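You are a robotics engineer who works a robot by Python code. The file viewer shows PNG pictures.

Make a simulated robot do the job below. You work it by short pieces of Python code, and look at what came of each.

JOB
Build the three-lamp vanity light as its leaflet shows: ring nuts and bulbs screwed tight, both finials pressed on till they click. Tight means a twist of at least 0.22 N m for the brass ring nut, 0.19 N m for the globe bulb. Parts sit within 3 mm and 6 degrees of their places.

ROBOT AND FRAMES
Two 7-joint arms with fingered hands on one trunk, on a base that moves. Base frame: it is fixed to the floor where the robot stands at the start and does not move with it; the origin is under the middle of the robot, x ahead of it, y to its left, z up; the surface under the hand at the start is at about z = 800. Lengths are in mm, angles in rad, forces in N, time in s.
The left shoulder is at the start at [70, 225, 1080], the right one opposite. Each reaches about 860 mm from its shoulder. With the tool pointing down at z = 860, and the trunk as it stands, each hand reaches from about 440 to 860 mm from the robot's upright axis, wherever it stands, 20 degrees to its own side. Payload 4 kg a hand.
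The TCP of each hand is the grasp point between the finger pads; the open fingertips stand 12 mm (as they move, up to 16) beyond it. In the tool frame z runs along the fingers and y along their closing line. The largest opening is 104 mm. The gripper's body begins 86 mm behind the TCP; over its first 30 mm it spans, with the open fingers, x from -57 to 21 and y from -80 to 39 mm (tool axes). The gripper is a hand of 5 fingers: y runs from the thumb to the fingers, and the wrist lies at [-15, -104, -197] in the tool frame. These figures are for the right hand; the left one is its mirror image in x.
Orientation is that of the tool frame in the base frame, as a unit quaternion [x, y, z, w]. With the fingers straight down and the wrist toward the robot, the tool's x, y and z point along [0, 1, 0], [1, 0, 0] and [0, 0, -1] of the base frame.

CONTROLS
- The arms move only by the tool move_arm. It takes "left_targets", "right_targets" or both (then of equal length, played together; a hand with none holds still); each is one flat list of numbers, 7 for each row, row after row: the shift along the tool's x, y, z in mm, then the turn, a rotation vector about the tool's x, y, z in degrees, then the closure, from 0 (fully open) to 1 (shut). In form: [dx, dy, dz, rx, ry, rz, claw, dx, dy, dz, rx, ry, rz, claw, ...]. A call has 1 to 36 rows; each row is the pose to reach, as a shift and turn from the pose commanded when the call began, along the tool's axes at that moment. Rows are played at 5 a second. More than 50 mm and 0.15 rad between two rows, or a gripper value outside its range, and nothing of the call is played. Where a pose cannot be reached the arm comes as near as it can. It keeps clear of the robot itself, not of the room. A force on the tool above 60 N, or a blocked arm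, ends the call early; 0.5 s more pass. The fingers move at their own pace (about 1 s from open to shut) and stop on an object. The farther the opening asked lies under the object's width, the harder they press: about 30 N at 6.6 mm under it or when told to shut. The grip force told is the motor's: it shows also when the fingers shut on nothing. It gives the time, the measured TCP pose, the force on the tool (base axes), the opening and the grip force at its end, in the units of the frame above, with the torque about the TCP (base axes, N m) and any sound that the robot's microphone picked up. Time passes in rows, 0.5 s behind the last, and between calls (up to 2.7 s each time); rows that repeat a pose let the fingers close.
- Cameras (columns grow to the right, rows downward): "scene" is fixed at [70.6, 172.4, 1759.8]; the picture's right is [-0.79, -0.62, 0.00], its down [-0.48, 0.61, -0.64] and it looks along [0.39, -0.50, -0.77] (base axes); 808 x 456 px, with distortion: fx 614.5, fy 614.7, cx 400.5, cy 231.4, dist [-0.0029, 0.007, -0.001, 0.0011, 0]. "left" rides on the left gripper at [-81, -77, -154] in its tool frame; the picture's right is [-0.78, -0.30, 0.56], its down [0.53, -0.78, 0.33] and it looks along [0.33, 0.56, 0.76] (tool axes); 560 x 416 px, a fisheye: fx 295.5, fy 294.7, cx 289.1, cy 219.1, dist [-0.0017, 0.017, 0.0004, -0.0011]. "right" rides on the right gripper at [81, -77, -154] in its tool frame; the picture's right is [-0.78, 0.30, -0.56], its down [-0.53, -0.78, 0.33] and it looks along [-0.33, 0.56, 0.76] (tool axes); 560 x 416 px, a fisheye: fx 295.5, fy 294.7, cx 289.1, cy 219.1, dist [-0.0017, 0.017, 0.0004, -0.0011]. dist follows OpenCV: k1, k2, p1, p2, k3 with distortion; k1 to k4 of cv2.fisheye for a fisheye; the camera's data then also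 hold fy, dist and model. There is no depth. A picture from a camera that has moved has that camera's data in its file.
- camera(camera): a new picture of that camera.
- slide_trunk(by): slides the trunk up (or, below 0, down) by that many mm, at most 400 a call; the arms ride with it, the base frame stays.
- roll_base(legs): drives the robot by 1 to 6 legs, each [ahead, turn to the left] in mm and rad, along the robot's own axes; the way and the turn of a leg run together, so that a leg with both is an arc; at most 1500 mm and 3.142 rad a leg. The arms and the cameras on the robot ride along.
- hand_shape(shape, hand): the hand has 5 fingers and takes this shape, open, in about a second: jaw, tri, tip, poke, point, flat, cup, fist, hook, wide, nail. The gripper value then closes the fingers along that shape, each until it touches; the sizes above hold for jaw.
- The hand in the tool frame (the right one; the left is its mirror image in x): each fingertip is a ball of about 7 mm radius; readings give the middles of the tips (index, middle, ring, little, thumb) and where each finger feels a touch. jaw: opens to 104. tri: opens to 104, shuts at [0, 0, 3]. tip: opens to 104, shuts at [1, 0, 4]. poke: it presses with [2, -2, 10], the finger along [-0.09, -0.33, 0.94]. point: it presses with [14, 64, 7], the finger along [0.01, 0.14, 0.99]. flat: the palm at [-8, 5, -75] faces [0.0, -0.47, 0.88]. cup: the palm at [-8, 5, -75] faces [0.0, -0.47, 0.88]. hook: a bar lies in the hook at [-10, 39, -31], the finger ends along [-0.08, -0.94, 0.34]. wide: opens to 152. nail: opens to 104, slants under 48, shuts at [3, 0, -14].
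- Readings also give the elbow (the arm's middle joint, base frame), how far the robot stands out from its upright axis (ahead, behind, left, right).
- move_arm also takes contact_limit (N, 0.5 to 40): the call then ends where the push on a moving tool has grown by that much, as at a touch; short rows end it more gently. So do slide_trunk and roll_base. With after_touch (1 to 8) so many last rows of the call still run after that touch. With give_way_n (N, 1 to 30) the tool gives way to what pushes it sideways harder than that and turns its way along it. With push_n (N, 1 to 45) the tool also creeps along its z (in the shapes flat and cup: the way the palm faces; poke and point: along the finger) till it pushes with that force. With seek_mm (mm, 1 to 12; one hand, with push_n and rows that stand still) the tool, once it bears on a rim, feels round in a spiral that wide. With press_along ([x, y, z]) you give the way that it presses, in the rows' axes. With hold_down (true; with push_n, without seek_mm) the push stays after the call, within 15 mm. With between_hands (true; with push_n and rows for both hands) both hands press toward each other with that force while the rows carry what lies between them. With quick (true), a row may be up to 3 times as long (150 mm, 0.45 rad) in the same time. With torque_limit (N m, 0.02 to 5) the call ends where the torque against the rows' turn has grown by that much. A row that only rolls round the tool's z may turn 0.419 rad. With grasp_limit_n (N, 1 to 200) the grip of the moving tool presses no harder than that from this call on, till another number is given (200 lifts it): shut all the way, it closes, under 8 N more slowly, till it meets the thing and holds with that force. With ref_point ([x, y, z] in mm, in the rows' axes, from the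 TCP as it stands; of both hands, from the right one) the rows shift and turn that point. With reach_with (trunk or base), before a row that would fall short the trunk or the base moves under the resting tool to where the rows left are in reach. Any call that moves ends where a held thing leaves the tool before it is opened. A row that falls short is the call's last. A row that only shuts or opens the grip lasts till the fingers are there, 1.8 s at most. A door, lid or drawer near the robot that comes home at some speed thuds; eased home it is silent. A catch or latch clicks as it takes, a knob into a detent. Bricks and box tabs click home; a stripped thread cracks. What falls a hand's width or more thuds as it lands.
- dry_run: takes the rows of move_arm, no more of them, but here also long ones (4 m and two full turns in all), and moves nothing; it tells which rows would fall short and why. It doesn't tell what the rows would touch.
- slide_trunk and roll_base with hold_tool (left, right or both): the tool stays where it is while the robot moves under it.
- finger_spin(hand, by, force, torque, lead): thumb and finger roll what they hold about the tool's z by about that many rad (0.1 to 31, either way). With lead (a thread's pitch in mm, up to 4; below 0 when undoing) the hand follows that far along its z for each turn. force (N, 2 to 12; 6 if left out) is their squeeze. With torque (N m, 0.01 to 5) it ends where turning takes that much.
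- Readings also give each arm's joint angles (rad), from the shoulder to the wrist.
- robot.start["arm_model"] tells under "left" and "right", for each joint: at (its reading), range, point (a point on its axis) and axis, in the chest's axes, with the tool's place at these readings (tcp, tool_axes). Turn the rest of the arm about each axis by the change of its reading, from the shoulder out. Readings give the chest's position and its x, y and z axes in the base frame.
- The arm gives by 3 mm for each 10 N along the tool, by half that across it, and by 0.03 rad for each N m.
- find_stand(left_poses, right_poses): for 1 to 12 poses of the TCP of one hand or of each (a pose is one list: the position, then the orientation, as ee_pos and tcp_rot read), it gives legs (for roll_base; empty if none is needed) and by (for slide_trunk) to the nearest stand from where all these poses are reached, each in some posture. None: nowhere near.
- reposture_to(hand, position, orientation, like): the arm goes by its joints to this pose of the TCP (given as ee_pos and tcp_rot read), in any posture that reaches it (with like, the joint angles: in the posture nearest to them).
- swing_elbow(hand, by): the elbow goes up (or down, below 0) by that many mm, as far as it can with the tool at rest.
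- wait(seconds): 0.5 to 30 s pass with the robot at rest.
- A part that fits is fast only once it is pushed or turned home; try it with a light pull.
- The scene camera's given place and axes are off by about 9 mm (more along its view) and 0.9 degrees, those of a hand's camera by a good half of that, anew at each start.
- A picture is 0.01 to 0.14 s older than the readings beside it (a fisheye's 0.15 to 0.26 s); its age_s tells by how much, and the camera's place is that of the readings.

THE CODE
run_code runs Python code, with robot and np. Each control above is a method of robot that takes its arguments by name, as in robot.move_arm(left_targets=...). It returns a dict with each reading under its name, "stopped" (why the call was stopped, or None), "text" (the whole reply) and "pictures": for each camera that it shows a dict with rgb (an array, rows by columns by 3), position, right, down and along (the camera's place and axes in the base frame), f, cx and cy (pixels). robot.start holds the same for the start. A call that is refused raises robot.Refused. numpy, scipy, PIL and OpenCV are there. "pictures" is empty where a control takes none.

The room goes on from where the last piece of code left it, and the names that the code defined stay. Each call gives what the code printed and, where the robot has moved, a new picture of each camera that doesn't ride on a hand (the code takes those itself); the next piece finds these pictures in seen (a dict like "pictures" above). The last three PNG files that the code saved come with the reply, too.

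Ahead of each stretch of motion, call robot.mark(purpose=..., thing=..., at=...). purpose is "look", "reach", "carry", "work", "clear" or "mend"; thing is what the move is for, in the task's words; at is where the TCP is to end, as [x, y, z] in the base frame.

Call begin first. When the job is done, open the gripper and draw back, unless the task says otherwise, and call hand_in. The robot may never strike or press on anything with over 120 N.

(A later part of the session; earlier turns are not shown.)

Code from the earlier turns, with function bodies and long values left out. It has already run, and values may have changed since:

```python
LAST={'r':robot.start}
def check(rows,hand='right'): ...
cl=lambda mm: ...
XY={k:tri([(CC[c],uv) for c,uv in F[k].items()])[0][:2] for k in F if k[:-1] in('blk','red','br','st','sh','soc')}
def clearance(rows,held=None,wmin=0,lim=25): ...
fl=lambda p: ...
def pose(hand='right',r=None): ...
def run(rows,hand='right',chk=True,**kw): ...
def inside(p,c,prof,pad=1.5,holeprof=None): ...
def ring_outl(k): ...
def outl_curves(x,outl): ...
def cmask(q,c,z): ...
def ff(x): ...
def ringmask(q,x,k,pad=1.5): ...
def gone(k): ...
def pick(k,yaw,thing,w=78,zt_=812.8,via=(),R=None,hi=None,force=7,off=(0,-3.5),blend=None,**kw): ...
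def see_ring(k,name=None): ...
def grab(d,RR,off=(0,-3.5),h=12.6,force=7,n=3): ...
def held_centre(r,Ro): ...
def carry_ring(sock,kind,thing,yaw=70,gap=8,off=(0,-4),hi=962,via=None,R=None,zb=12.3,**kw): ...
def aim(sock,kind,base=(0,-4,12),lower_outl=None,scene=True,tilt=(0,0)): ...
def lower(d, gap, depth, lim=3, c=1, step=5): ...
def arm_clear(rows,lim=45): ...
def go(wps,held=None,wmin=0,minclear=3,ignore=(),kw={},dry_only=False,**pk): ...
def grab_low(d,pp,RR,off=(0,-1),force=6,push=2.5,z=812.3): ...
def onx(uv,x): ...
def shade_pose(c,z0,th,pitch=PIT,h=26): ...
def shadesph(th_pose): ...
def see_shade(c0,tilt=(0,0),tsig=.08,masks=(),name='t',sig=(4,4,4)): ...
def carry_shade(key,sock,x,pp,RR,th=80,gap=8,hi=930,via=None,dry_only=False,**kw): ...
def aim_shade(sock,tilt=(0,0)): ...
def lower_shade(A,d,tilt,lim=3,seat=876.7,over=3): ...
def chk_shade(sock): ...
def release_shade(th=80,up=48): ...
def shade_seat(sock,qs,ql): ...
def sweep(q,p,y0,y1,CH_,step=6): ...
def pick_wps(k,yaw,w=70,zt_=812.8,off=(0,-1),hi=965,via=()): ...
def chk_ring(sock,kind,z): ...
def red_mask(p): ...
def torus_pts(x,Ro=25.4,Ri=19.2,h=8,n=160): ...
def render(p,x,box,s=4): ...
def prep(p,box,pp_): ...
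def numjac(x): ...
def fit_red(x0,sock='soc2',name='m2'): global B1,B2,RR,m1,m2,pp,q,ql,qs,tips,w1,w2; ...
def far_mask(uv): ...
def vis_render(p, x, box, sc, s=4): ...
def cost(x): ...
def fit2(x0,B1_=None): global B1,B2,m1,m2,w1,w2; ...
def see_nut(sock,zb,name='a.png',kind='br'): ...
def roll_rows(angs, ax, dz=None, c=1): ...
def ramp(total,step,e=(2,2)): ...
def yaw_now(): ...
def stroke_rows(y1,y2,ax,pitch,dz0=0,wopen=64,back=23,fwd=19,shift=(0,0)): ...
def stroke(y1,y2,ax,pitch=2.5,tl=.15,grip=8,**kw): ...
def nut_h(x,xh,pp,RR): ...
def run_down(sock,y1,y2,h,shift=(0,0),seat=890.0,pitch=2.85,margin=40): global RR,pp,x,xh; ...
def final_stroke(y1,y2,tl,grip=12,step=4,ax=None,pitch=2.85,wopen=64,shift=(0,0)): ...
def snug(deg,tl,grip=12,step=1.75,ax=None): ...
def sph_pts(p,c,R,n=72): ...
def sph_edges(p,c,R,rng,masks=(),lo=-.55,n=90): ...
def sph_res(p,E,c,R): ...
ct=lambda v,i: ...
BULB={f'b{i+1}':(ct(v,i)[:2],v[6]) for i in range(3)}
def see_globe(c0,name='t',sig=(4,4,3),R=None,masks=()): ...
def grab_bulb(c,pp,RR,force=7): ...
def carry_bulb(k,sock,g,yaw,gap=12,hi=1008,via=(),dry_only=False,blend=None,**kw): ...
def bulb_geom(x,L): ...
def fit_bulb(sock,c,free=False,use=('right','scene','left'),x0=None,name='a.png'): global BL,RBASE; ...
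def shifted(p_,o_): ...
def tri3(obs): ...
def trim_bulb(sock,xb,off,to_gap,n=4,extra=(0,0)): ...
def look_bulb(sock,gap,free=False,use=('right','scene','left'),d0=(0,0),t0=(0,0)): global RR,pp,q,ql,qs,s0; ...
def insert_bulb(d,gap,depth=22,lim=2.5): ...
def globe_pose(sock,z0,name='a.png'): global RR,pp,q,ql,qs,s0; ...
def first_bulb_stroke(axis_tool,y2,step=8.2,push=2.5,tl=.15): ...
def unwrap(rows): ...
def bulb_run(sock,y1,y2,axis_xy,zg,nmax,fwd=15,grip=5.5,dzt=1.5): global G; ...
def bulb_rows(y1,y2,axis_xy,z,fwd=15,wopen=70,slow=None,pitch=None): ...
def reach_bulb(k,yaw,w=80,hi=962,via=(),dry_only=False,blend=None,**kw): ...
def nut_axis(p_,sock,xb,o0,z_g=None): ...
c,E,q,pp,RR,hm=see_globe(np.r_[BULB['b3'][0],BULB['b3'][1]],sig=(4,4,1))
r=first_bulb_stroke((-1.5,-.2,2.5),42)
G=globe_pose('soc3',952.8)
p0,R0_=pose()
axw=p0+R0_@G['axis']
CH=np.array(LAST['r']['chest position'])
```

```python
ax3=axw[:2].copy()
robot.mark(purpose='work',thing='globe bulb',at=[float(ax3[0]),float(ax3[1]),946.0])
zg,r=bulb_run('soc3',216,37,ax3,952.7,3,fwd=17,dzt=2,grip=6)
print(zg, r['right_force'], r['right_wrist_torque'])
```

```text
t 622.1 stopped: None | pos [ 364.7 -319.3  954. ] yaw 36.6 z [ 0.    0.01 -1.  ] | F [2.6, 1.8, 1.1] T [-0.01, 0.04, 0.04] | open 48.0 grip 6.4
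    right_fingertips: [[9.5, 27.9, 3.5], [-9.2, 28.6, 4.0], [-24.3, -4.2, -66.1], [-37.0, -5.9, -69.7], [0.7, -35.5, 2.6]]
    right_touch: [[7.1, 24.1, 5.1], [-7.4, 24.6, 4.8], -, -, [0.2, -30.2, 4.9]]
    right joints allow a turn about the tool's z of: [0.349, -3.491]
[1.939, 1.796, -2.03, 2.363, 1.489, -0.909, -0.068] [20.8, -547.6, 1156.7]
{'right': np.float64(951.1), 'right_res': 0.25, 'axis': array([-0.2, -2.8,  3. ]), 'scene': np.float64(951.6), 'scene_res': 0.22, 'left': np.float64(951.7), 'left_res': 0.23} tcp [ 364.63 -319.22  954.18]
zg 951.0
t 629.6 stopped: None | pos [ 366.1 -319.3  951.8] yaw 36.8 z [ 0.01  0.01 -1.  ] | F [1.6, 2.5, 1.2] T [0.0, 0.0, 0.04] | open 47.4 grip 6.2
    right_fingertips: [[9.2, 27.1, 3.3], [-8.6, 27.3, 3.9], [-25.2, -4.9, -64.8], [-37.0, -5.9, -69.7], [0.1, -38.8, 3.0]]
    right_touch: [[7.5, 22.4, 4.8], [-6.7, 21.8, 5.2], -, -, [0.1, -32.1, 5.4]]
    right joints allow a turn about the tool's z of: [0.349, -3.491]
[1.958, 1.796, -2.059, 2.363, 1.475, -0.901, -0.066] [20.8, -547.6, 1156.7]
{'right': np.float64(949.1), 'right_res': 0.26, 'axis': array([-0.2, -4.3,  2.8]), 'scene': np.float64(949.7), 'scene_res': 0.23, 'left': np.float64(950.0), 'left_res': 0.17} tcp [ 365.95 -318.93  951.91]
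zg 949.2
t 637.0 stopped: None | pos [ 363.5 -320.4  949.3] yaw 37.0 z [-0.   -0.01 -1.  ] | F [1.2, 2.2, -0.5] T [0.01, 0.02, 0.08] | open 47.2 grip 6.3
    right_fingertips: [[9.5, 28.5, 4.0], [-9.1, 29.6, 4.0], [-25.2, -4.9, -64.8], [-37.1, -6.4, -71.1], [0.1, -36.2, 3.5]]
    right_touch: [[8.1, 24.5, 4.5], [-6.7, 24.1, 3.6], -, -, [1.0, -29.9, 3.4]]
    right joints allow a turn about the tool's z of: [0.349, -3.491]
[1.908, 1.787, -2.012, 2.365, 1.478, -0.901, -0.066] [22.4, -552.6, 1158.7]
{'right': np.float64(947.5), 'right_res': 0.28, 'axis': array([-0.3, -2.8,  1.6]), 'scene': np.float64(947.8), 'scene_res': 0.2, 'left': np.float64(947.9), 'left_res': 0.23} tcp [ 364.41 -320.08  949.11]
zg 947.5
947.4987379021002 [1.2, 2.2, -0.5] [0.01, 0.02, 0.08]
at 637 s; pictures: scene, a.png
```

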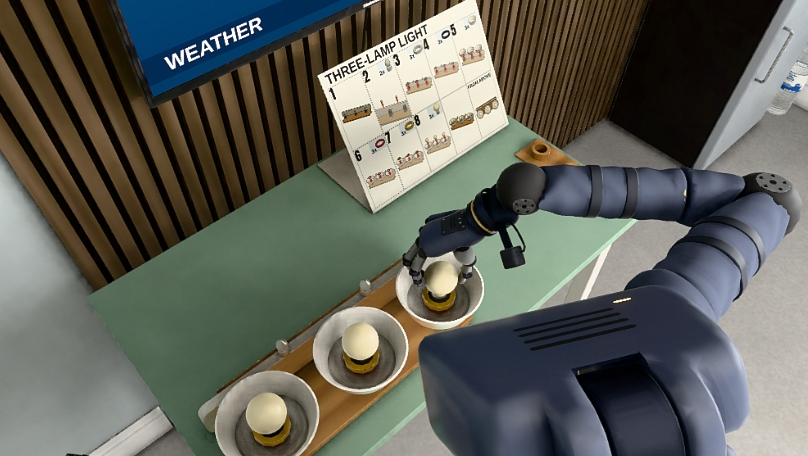

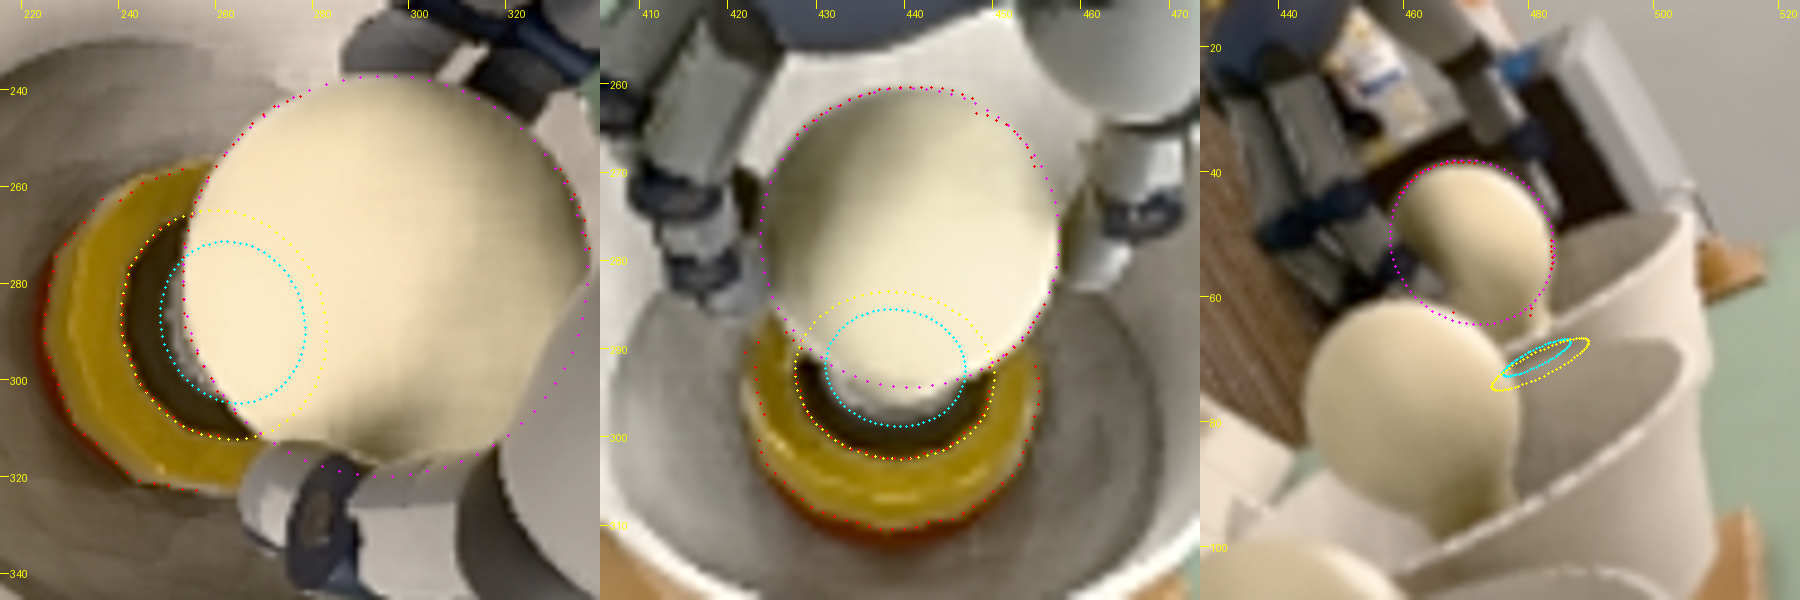

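```python
ax3=ax3+np.array([0.3,0.4])
zg,r=bulb_run('soc3',216,37,ax3,zg,2,fwd=17,dzt=2,grip=6)
print(zg, r['right_force'], r['right_wrist_torque'], r['stopped'])
```

```text
t 644.2 stopped: None | pos [ 366.8 -320.1  947.8] yaw 36.9 z [-0.  0. -1.] | F [2.2, 0.7, 2.3] T [0.01, -0.04, 0.03] | open 46.8 grip 6.2
    right_fingertips: [[8.8, 27.5, 3.9], [-8.5, 27.5, 4.0], [-25.4, -5.6, -65.9], [-37.1, -6.4, -71.1], [-0.9, -37.0, 2.6]]
    right_touch: [[9.0, 23.8, 5.0], [-7.5, 23.1, 4.6], -, -, [-0.6, -31.6, 4.6]]
    right joints allow a turn about the tool's z of: [0.349, -3.491]
[1.874, 1.782, -1.979, 2.36, 1.491, -0.892, -0.068] [23.3, -553.9, 1157.4]
{'right': np.float64(946.1), 'right_res': 0.26, 'axis': array([ 0.3, -3.9,  2.1]), 'scene': np.float64(946.1), 'scene_res': 0.17, 'left': np.float64(946.5), 'left_res': 0.17} tcp [ 366.45 -318.99  948.2 ]
zg 945.9
t 651.5 stopped: None | pos [ 365.2 -319.5  945.6] yaw 36.8 z [-0.  0. -1.] | F [1.8, 1.8, 0.4] T [0.06, -0.01, 0.04] | open 46.8 grip 6.5
    right_fingertips: [[8.8, 27.5, 3.9], [-9.0, 27.8, 3.8], [-25.0, -5.2, -64.0], [-36.8, -6.2, -69.6], [-0.9, -36.1, 2.9]]
    right_touch: [[6.4, 23.1, 5.0], [-7.4, 23.1, 5.3], -, -, [0.1, -31.1, 5.7]]
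    right joints allow a turn about the tool's z of: [0.349, -3.491]
[1.854, 1.782, -1.969, 2.361, 1.487, -0.883, -0.063] [22.2, -553.3, 1159.3]
{'right': np.float64(944.5), 'right_res': 0.23, 'axis': array([-0.1, -3.9,  0.9]), 'scene': np.float64(945.0), 'scene_res': 0.14, 'left': np.float64(944.4), 'left_res': 0.28} tcp [ 365.24 -319.17  945.44]
zg 944.4
944.3627310021285 [1.8, 1.8, 0.4] [0.06, -0.01, 0.04] None
at 651 s; pictures: scene, a.png
```

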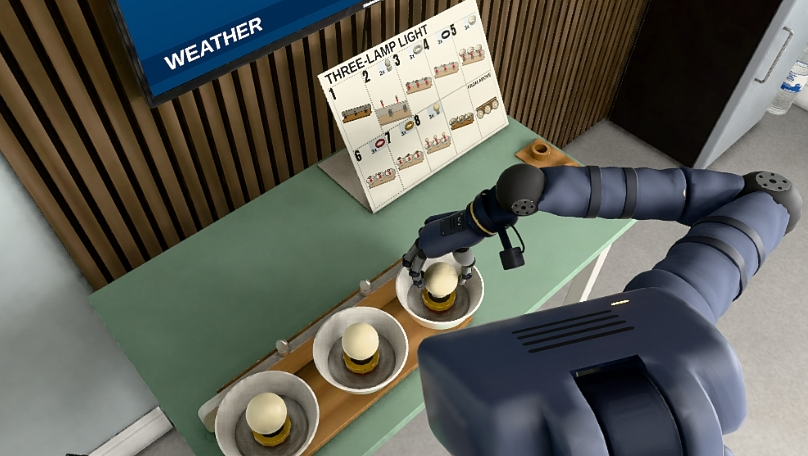

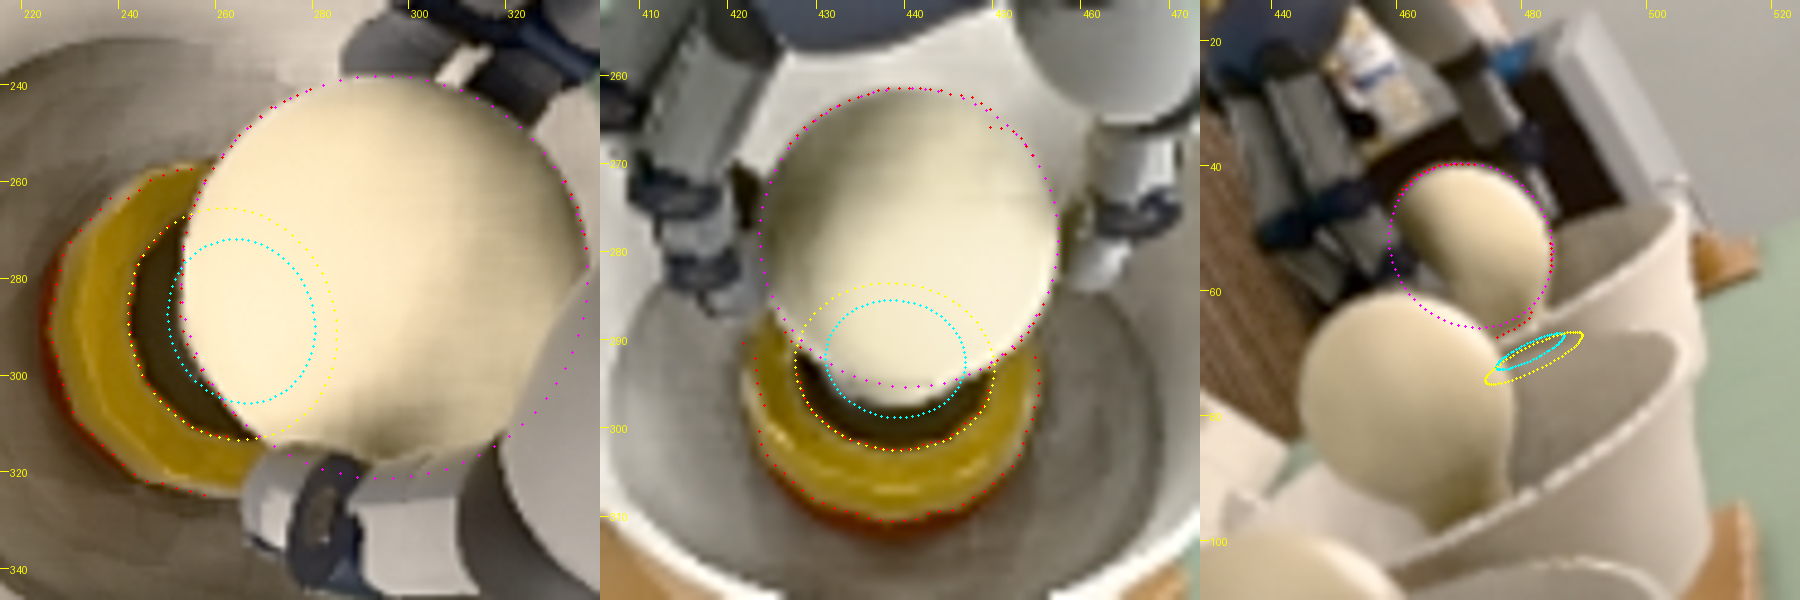

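```python
ax3=ax3+np.array([0.2,0.2])
zg,r=bulb_run('soc3',216,37,ax3,zg,1,fwd=9,dzt=2,grip=5.5)
print(zg, r['right_force'], r['right_wrist_torque'], r['stopped'], yaw_now())
```

```text
t 661.4 stopped: stopped in row 34 (right hand): the torque grew by the amount asked; the commanded pose is now the measured one | pos [ 364.2 -319.5  946.1] yaw 39.0 z [ 0. -0. -1.] | F [0.4, -0.6, 2.1] T [-0.03, 0.0, 0.13] | open 47.7 grip 5.3
    right_fingertips: [[8.2, 29.4, 4.5], [-8.7, 28.9, 4.1], [-24.8, -4.4, -65.2], [-36.4, -6.2, -68.6], [0.6, -36.1, 3.5]]
    right_touch: [[7.4, 23.6, 5.9], [-6.2, 24.0, 5.2], -, -, [0.8, -30.2, 3.6]]
    right joints allow a turn about the tool's z of: [0.349, -3.491]
    stopped in row 34 (right hand): the torque grew by the amount asked; the commanded pose is now the measured one
[1.878, 1.778, -1.993, 2.351, 1.51, -0.888, -0.119] [24.7, -552.7, 1160.8]
{'right': np.float64(942.7), 'right_res': 0.27, 'axis': array([-0.4, -2.5,  3.4]), 'scene': np.float64(943.2), 'scene_res': 0.16, 'left': np.float64(942.7), 'left_res': 0.33} tcp [ 364.54 -319.71  946.13]
zg 942.7
STOP
942.6830959755582 [0.4, -0.6, 2.1] [-0.03, 0.0, 0.13] stopped in row 34 (right hand): the torque grew by the amount asked; the commanded pose is now the measured one 38.96983815525209
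at 661 s; pictures: scene, a.png
```

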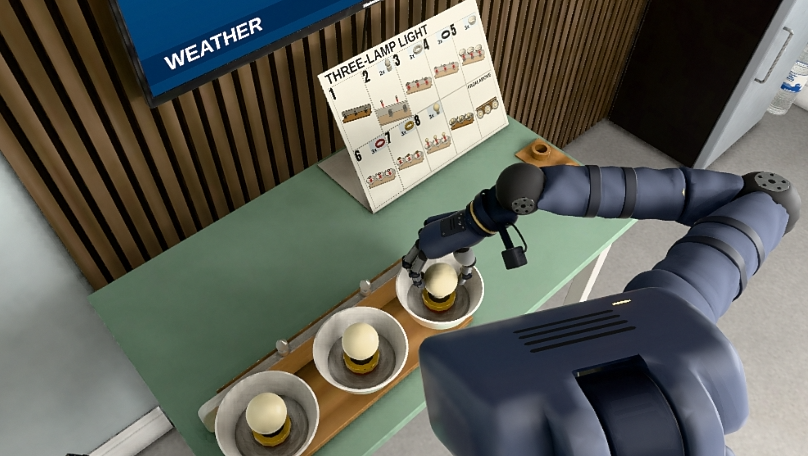

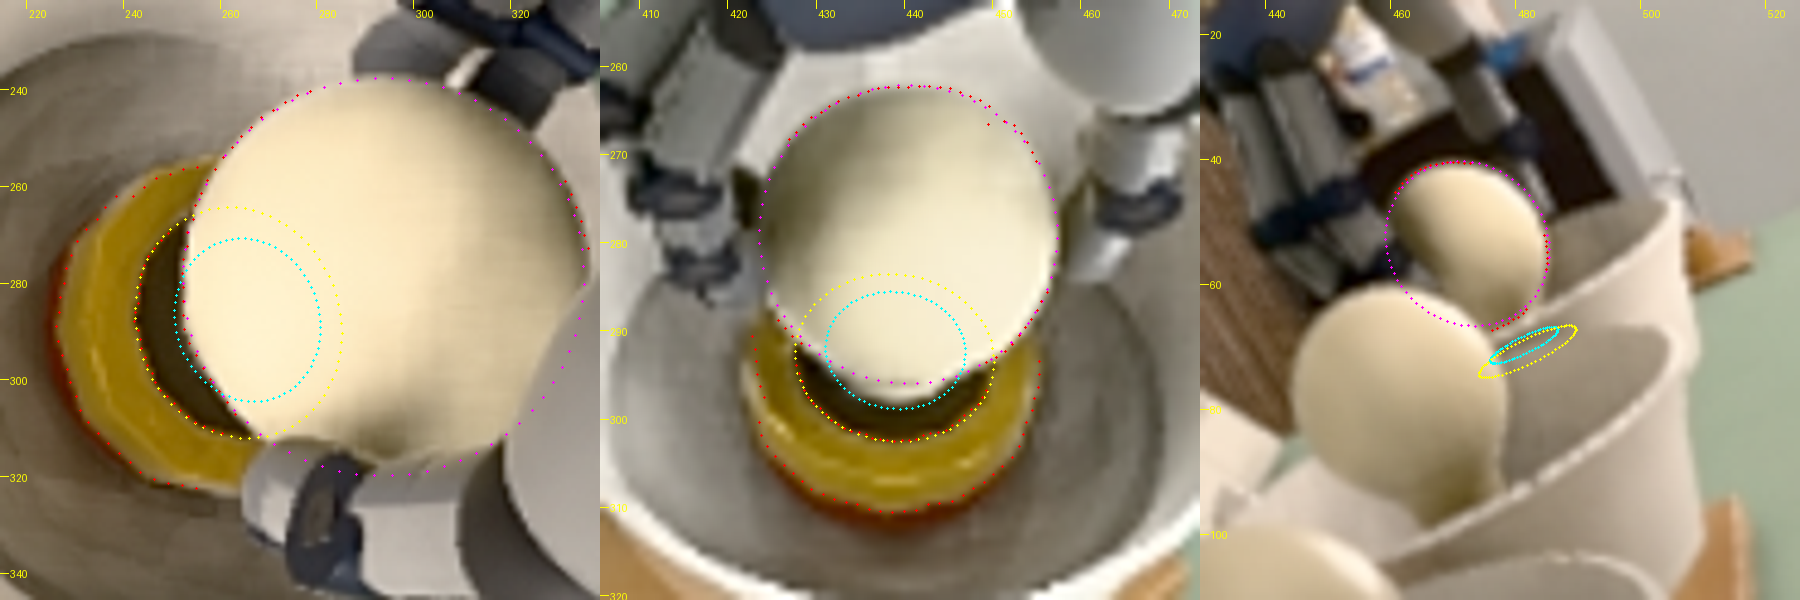

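```python
r=snug(9,.25,grip=11,step=1.5,ax=(0,-3))
print(r['right_wrist_torque'], r['right_force'], r['stopped'], [l for l in r['text'].splitlines() if 'sound' in l or 'heard' in l])
```

```text
t 662.9 stopped: None | pos [ 364.6 -319.5  946.4] yaw 30.3 z [-0. -0. -1.] | F [-1.7, 0.7, 2.3] T [0.02, 0.02, 0.27] | open 46.4 grip 11.2
    right_fingertips: [[9.8, 28.0, 3.8], [-8.8, 27.8, 3.0], [-24.8, -4.4, -65.2], [-37.1, -5.5, -70.4], [-0.8, -35.6, 3.2]]
    right_touch: [[6.7, 24.6, 4.9], [-7.6, 23.1, 4.5], -, -, [-0.2, -30.4, 4.0]]
    right joints allow a turn about the tool's z of: [0.349, -3.491]
[0.02, 0.02, 0.27] [-1.7, 0.7, 2.3] None []
at 663 s; pictures: scene
```

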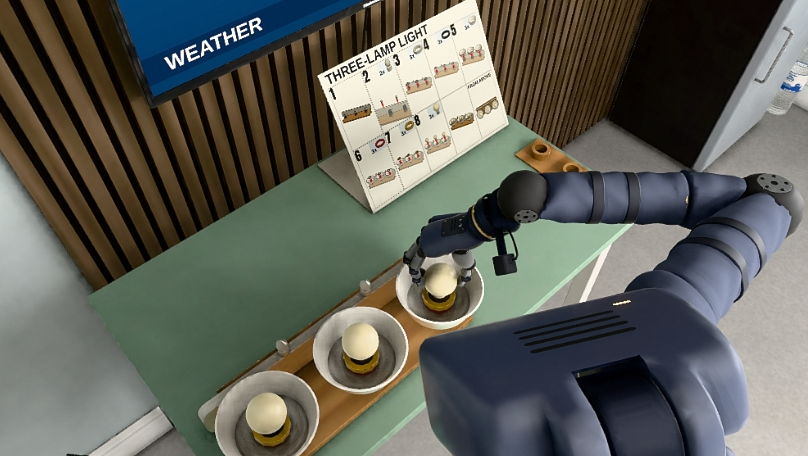

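```python
BULB['f3']=(XY['soc3'].copy(),942.4)
p0,R0_=pose()
def exit_rows(up=95,side=(25,-25)):
    rows=[[0,0,0,0,0,0,cl(74)]]
    for f_,g_,w in ((.1,0,74),(.36,0,74),(.68,.25,88),(.92,.75,104),(1,1,104)):
        d=np.array([side[0]*g_,side[1]*g_,up*f_])
        rows.append(list(R0_.T@d)+[0,0,0,max(0,cl(w))])
    return np.array(rows)
rows=exit_rows(95,(0,-25))
print(np.round(rows,2))
d=robot.dry_run(right_targets=[float(v) for v in rows.ravel()])
print(d['text'])
```

```text
[[  0.     0.     0.     0.     0.     0.     0.29]
 [ -0.02  -0.01  -9.5    0.     0.     0.     0.29]
 [ -0.08  -0.03 -34.2    0.     0.     0.     0.29]
 [ -5.55  -3.19 -64.58   0.     0.     0.     0.15]
 [-16.43  -9.47 -87.36   0.     0.     0.     0.  ]
 [-21.85 -12.6  -94.94   0.     0.     0.     0.  ]]
every row is in reach
right fingertips at the last pose, as now bent (base frame): [[385.0, -323.0, 1036.0], [394.0, -339.0, 1037.0], [374.0, -368.0, 1105.0], [379.0, -379.0, 1110.0], [335.0, -363.0, 1037.0]]
at 663 s; pictures: scene
```

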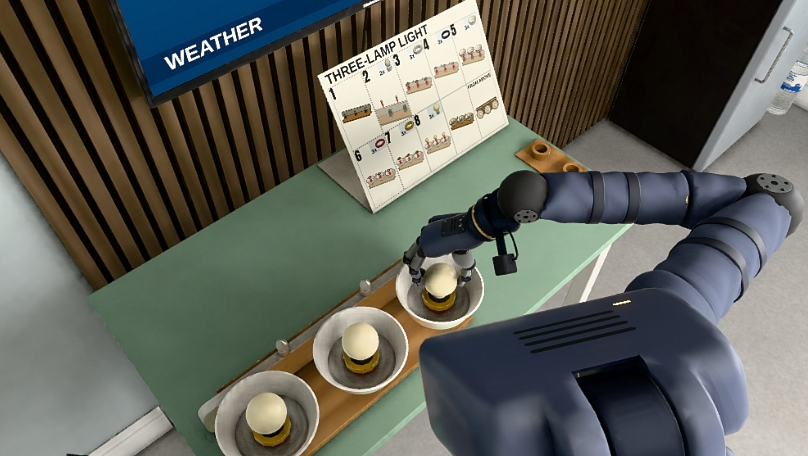

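```python
rows=exit_rows(125,(0,-30))
d=robot.dry_run(right_targets=[float(v) for v in rows.ravel()]); print(d['text'][:200])
if d['text'].startswith('every row is in reach'):
    robot.mark(purpose='clear',thing='globe bulb',at=fl(p0+[0,-30,125]))
    r=run(rows)
    from PIL import Image
    for c in ('right','left'):
        pc=robot.camera(camera=c)['pictures'][c]
        Image.fromarray(np.asarray(pc['rgb']).astype('uint8')).resize((1120,832),Image.LANCZOS).save(f'fin_{c}.png')
    pc=robot.camera(camera='scene')['pictures']['scene']
    Image.fromarray(np.asarray(pc['rgb']).astype('uint8')).crop((170,200,530,456)).resize((1440,1024),Image.LANCZOS).save('fin_scene.png')
```

```text
every row is in reach
right fingertips at the last pose, as now bent (base frame): [[385.0, -328.0, 1066.0], [394.0, -344.0, 1067.0], [374.0, -373.0, 1135.0], [379.0, -384.0, 1140.0], [335.0, -368.0, 
t 665.3 stopped: None | pos [ 363.6 -350.8 1072.1] yaw 29.7 z [-0. -0. -1.] | F [0.0, -0.1, 0.6] T [-0.01, -0.02, -0.03] | open 104.1 grip 0.0
    right_fingertips: [[9.0, 58.6, 3.4], [-9.2, 58.5, 4.1], [-25.0, -7.2, -55.9], [-35.6, -7.4, -62.5], [-0.1, -60.4, 1.5]]
    right joints allow a turn about the tool's z of: [0.698, -3.316]
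at 665 s; pictures: scene, fin_right.png, fin_left.png, fin_scene.png
```

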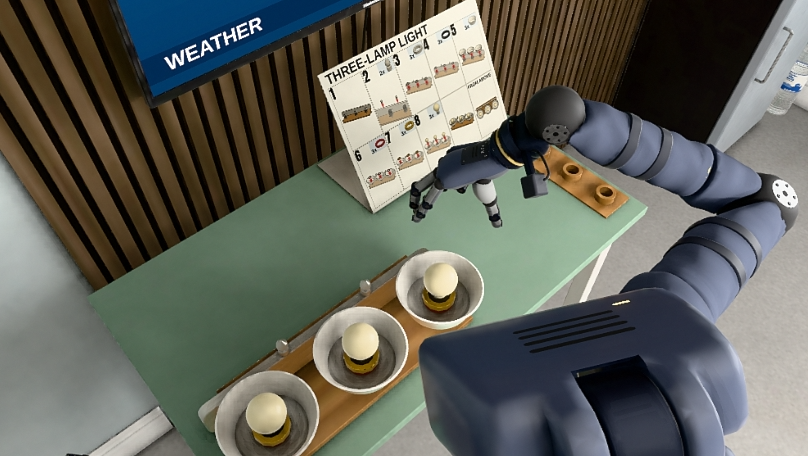

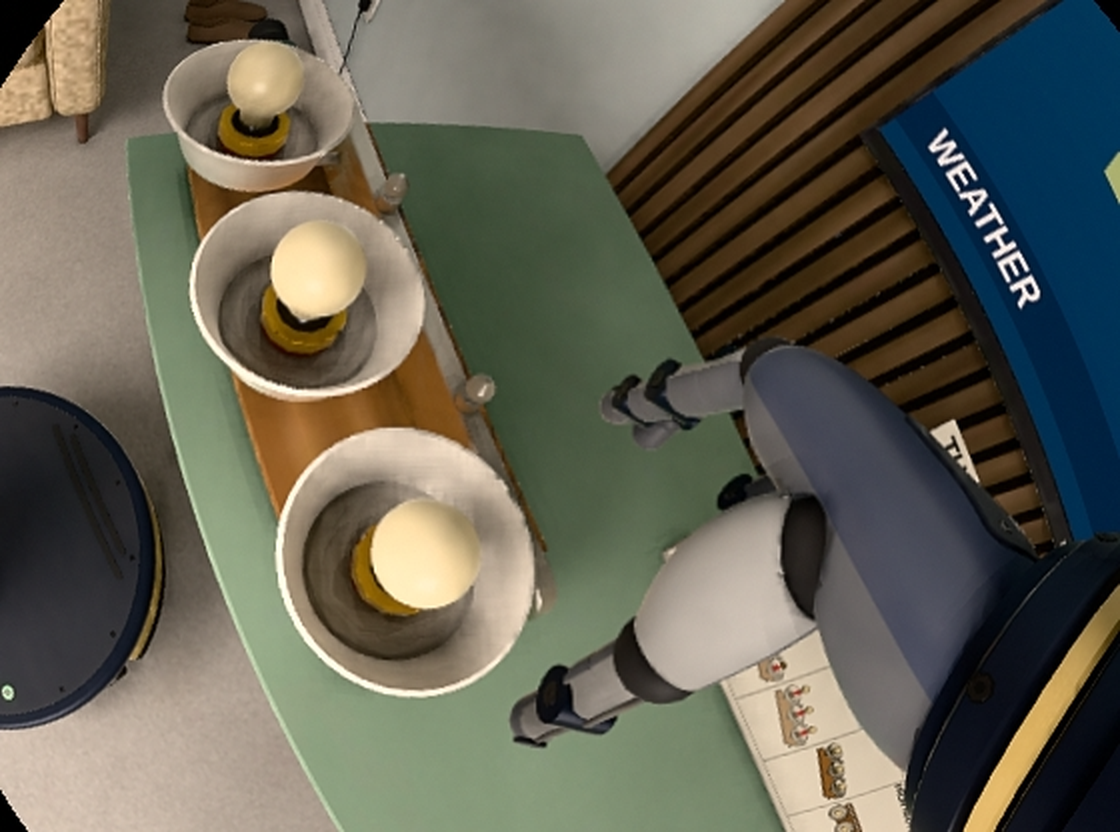

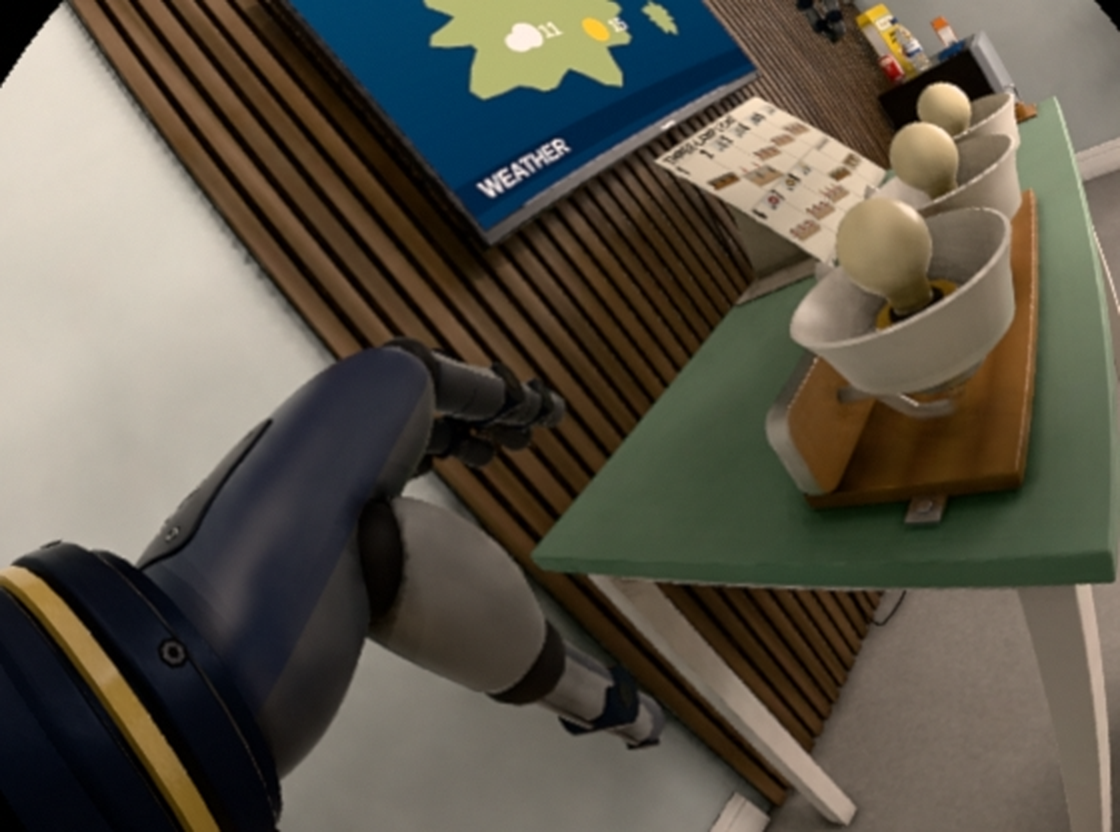

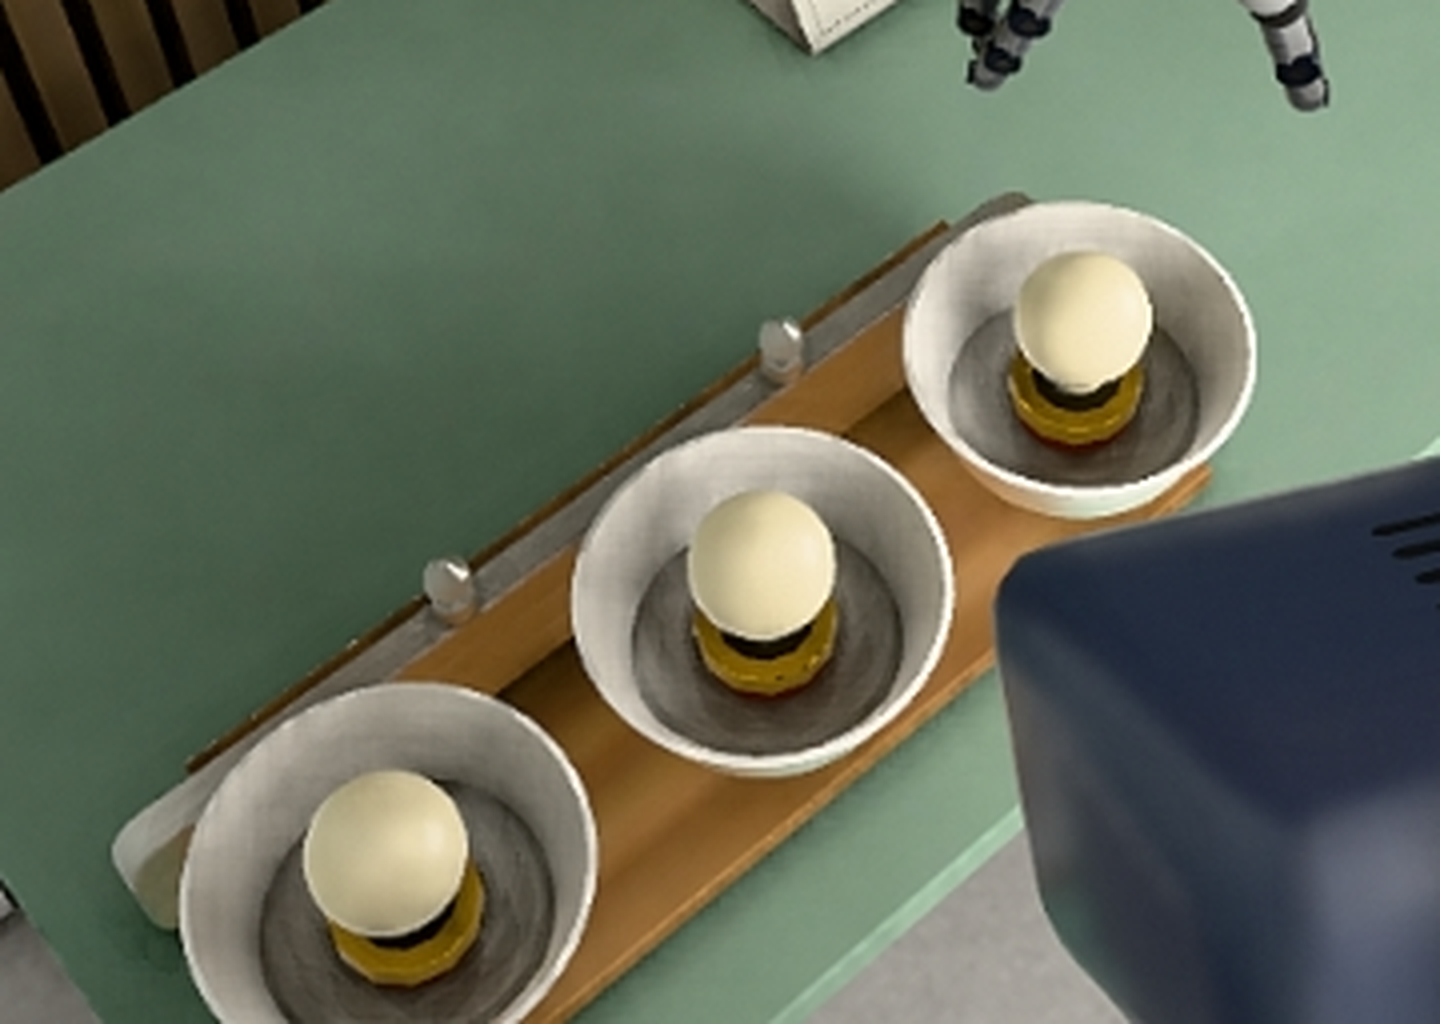

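Request:
hand_in()

```text
Handed in.
```

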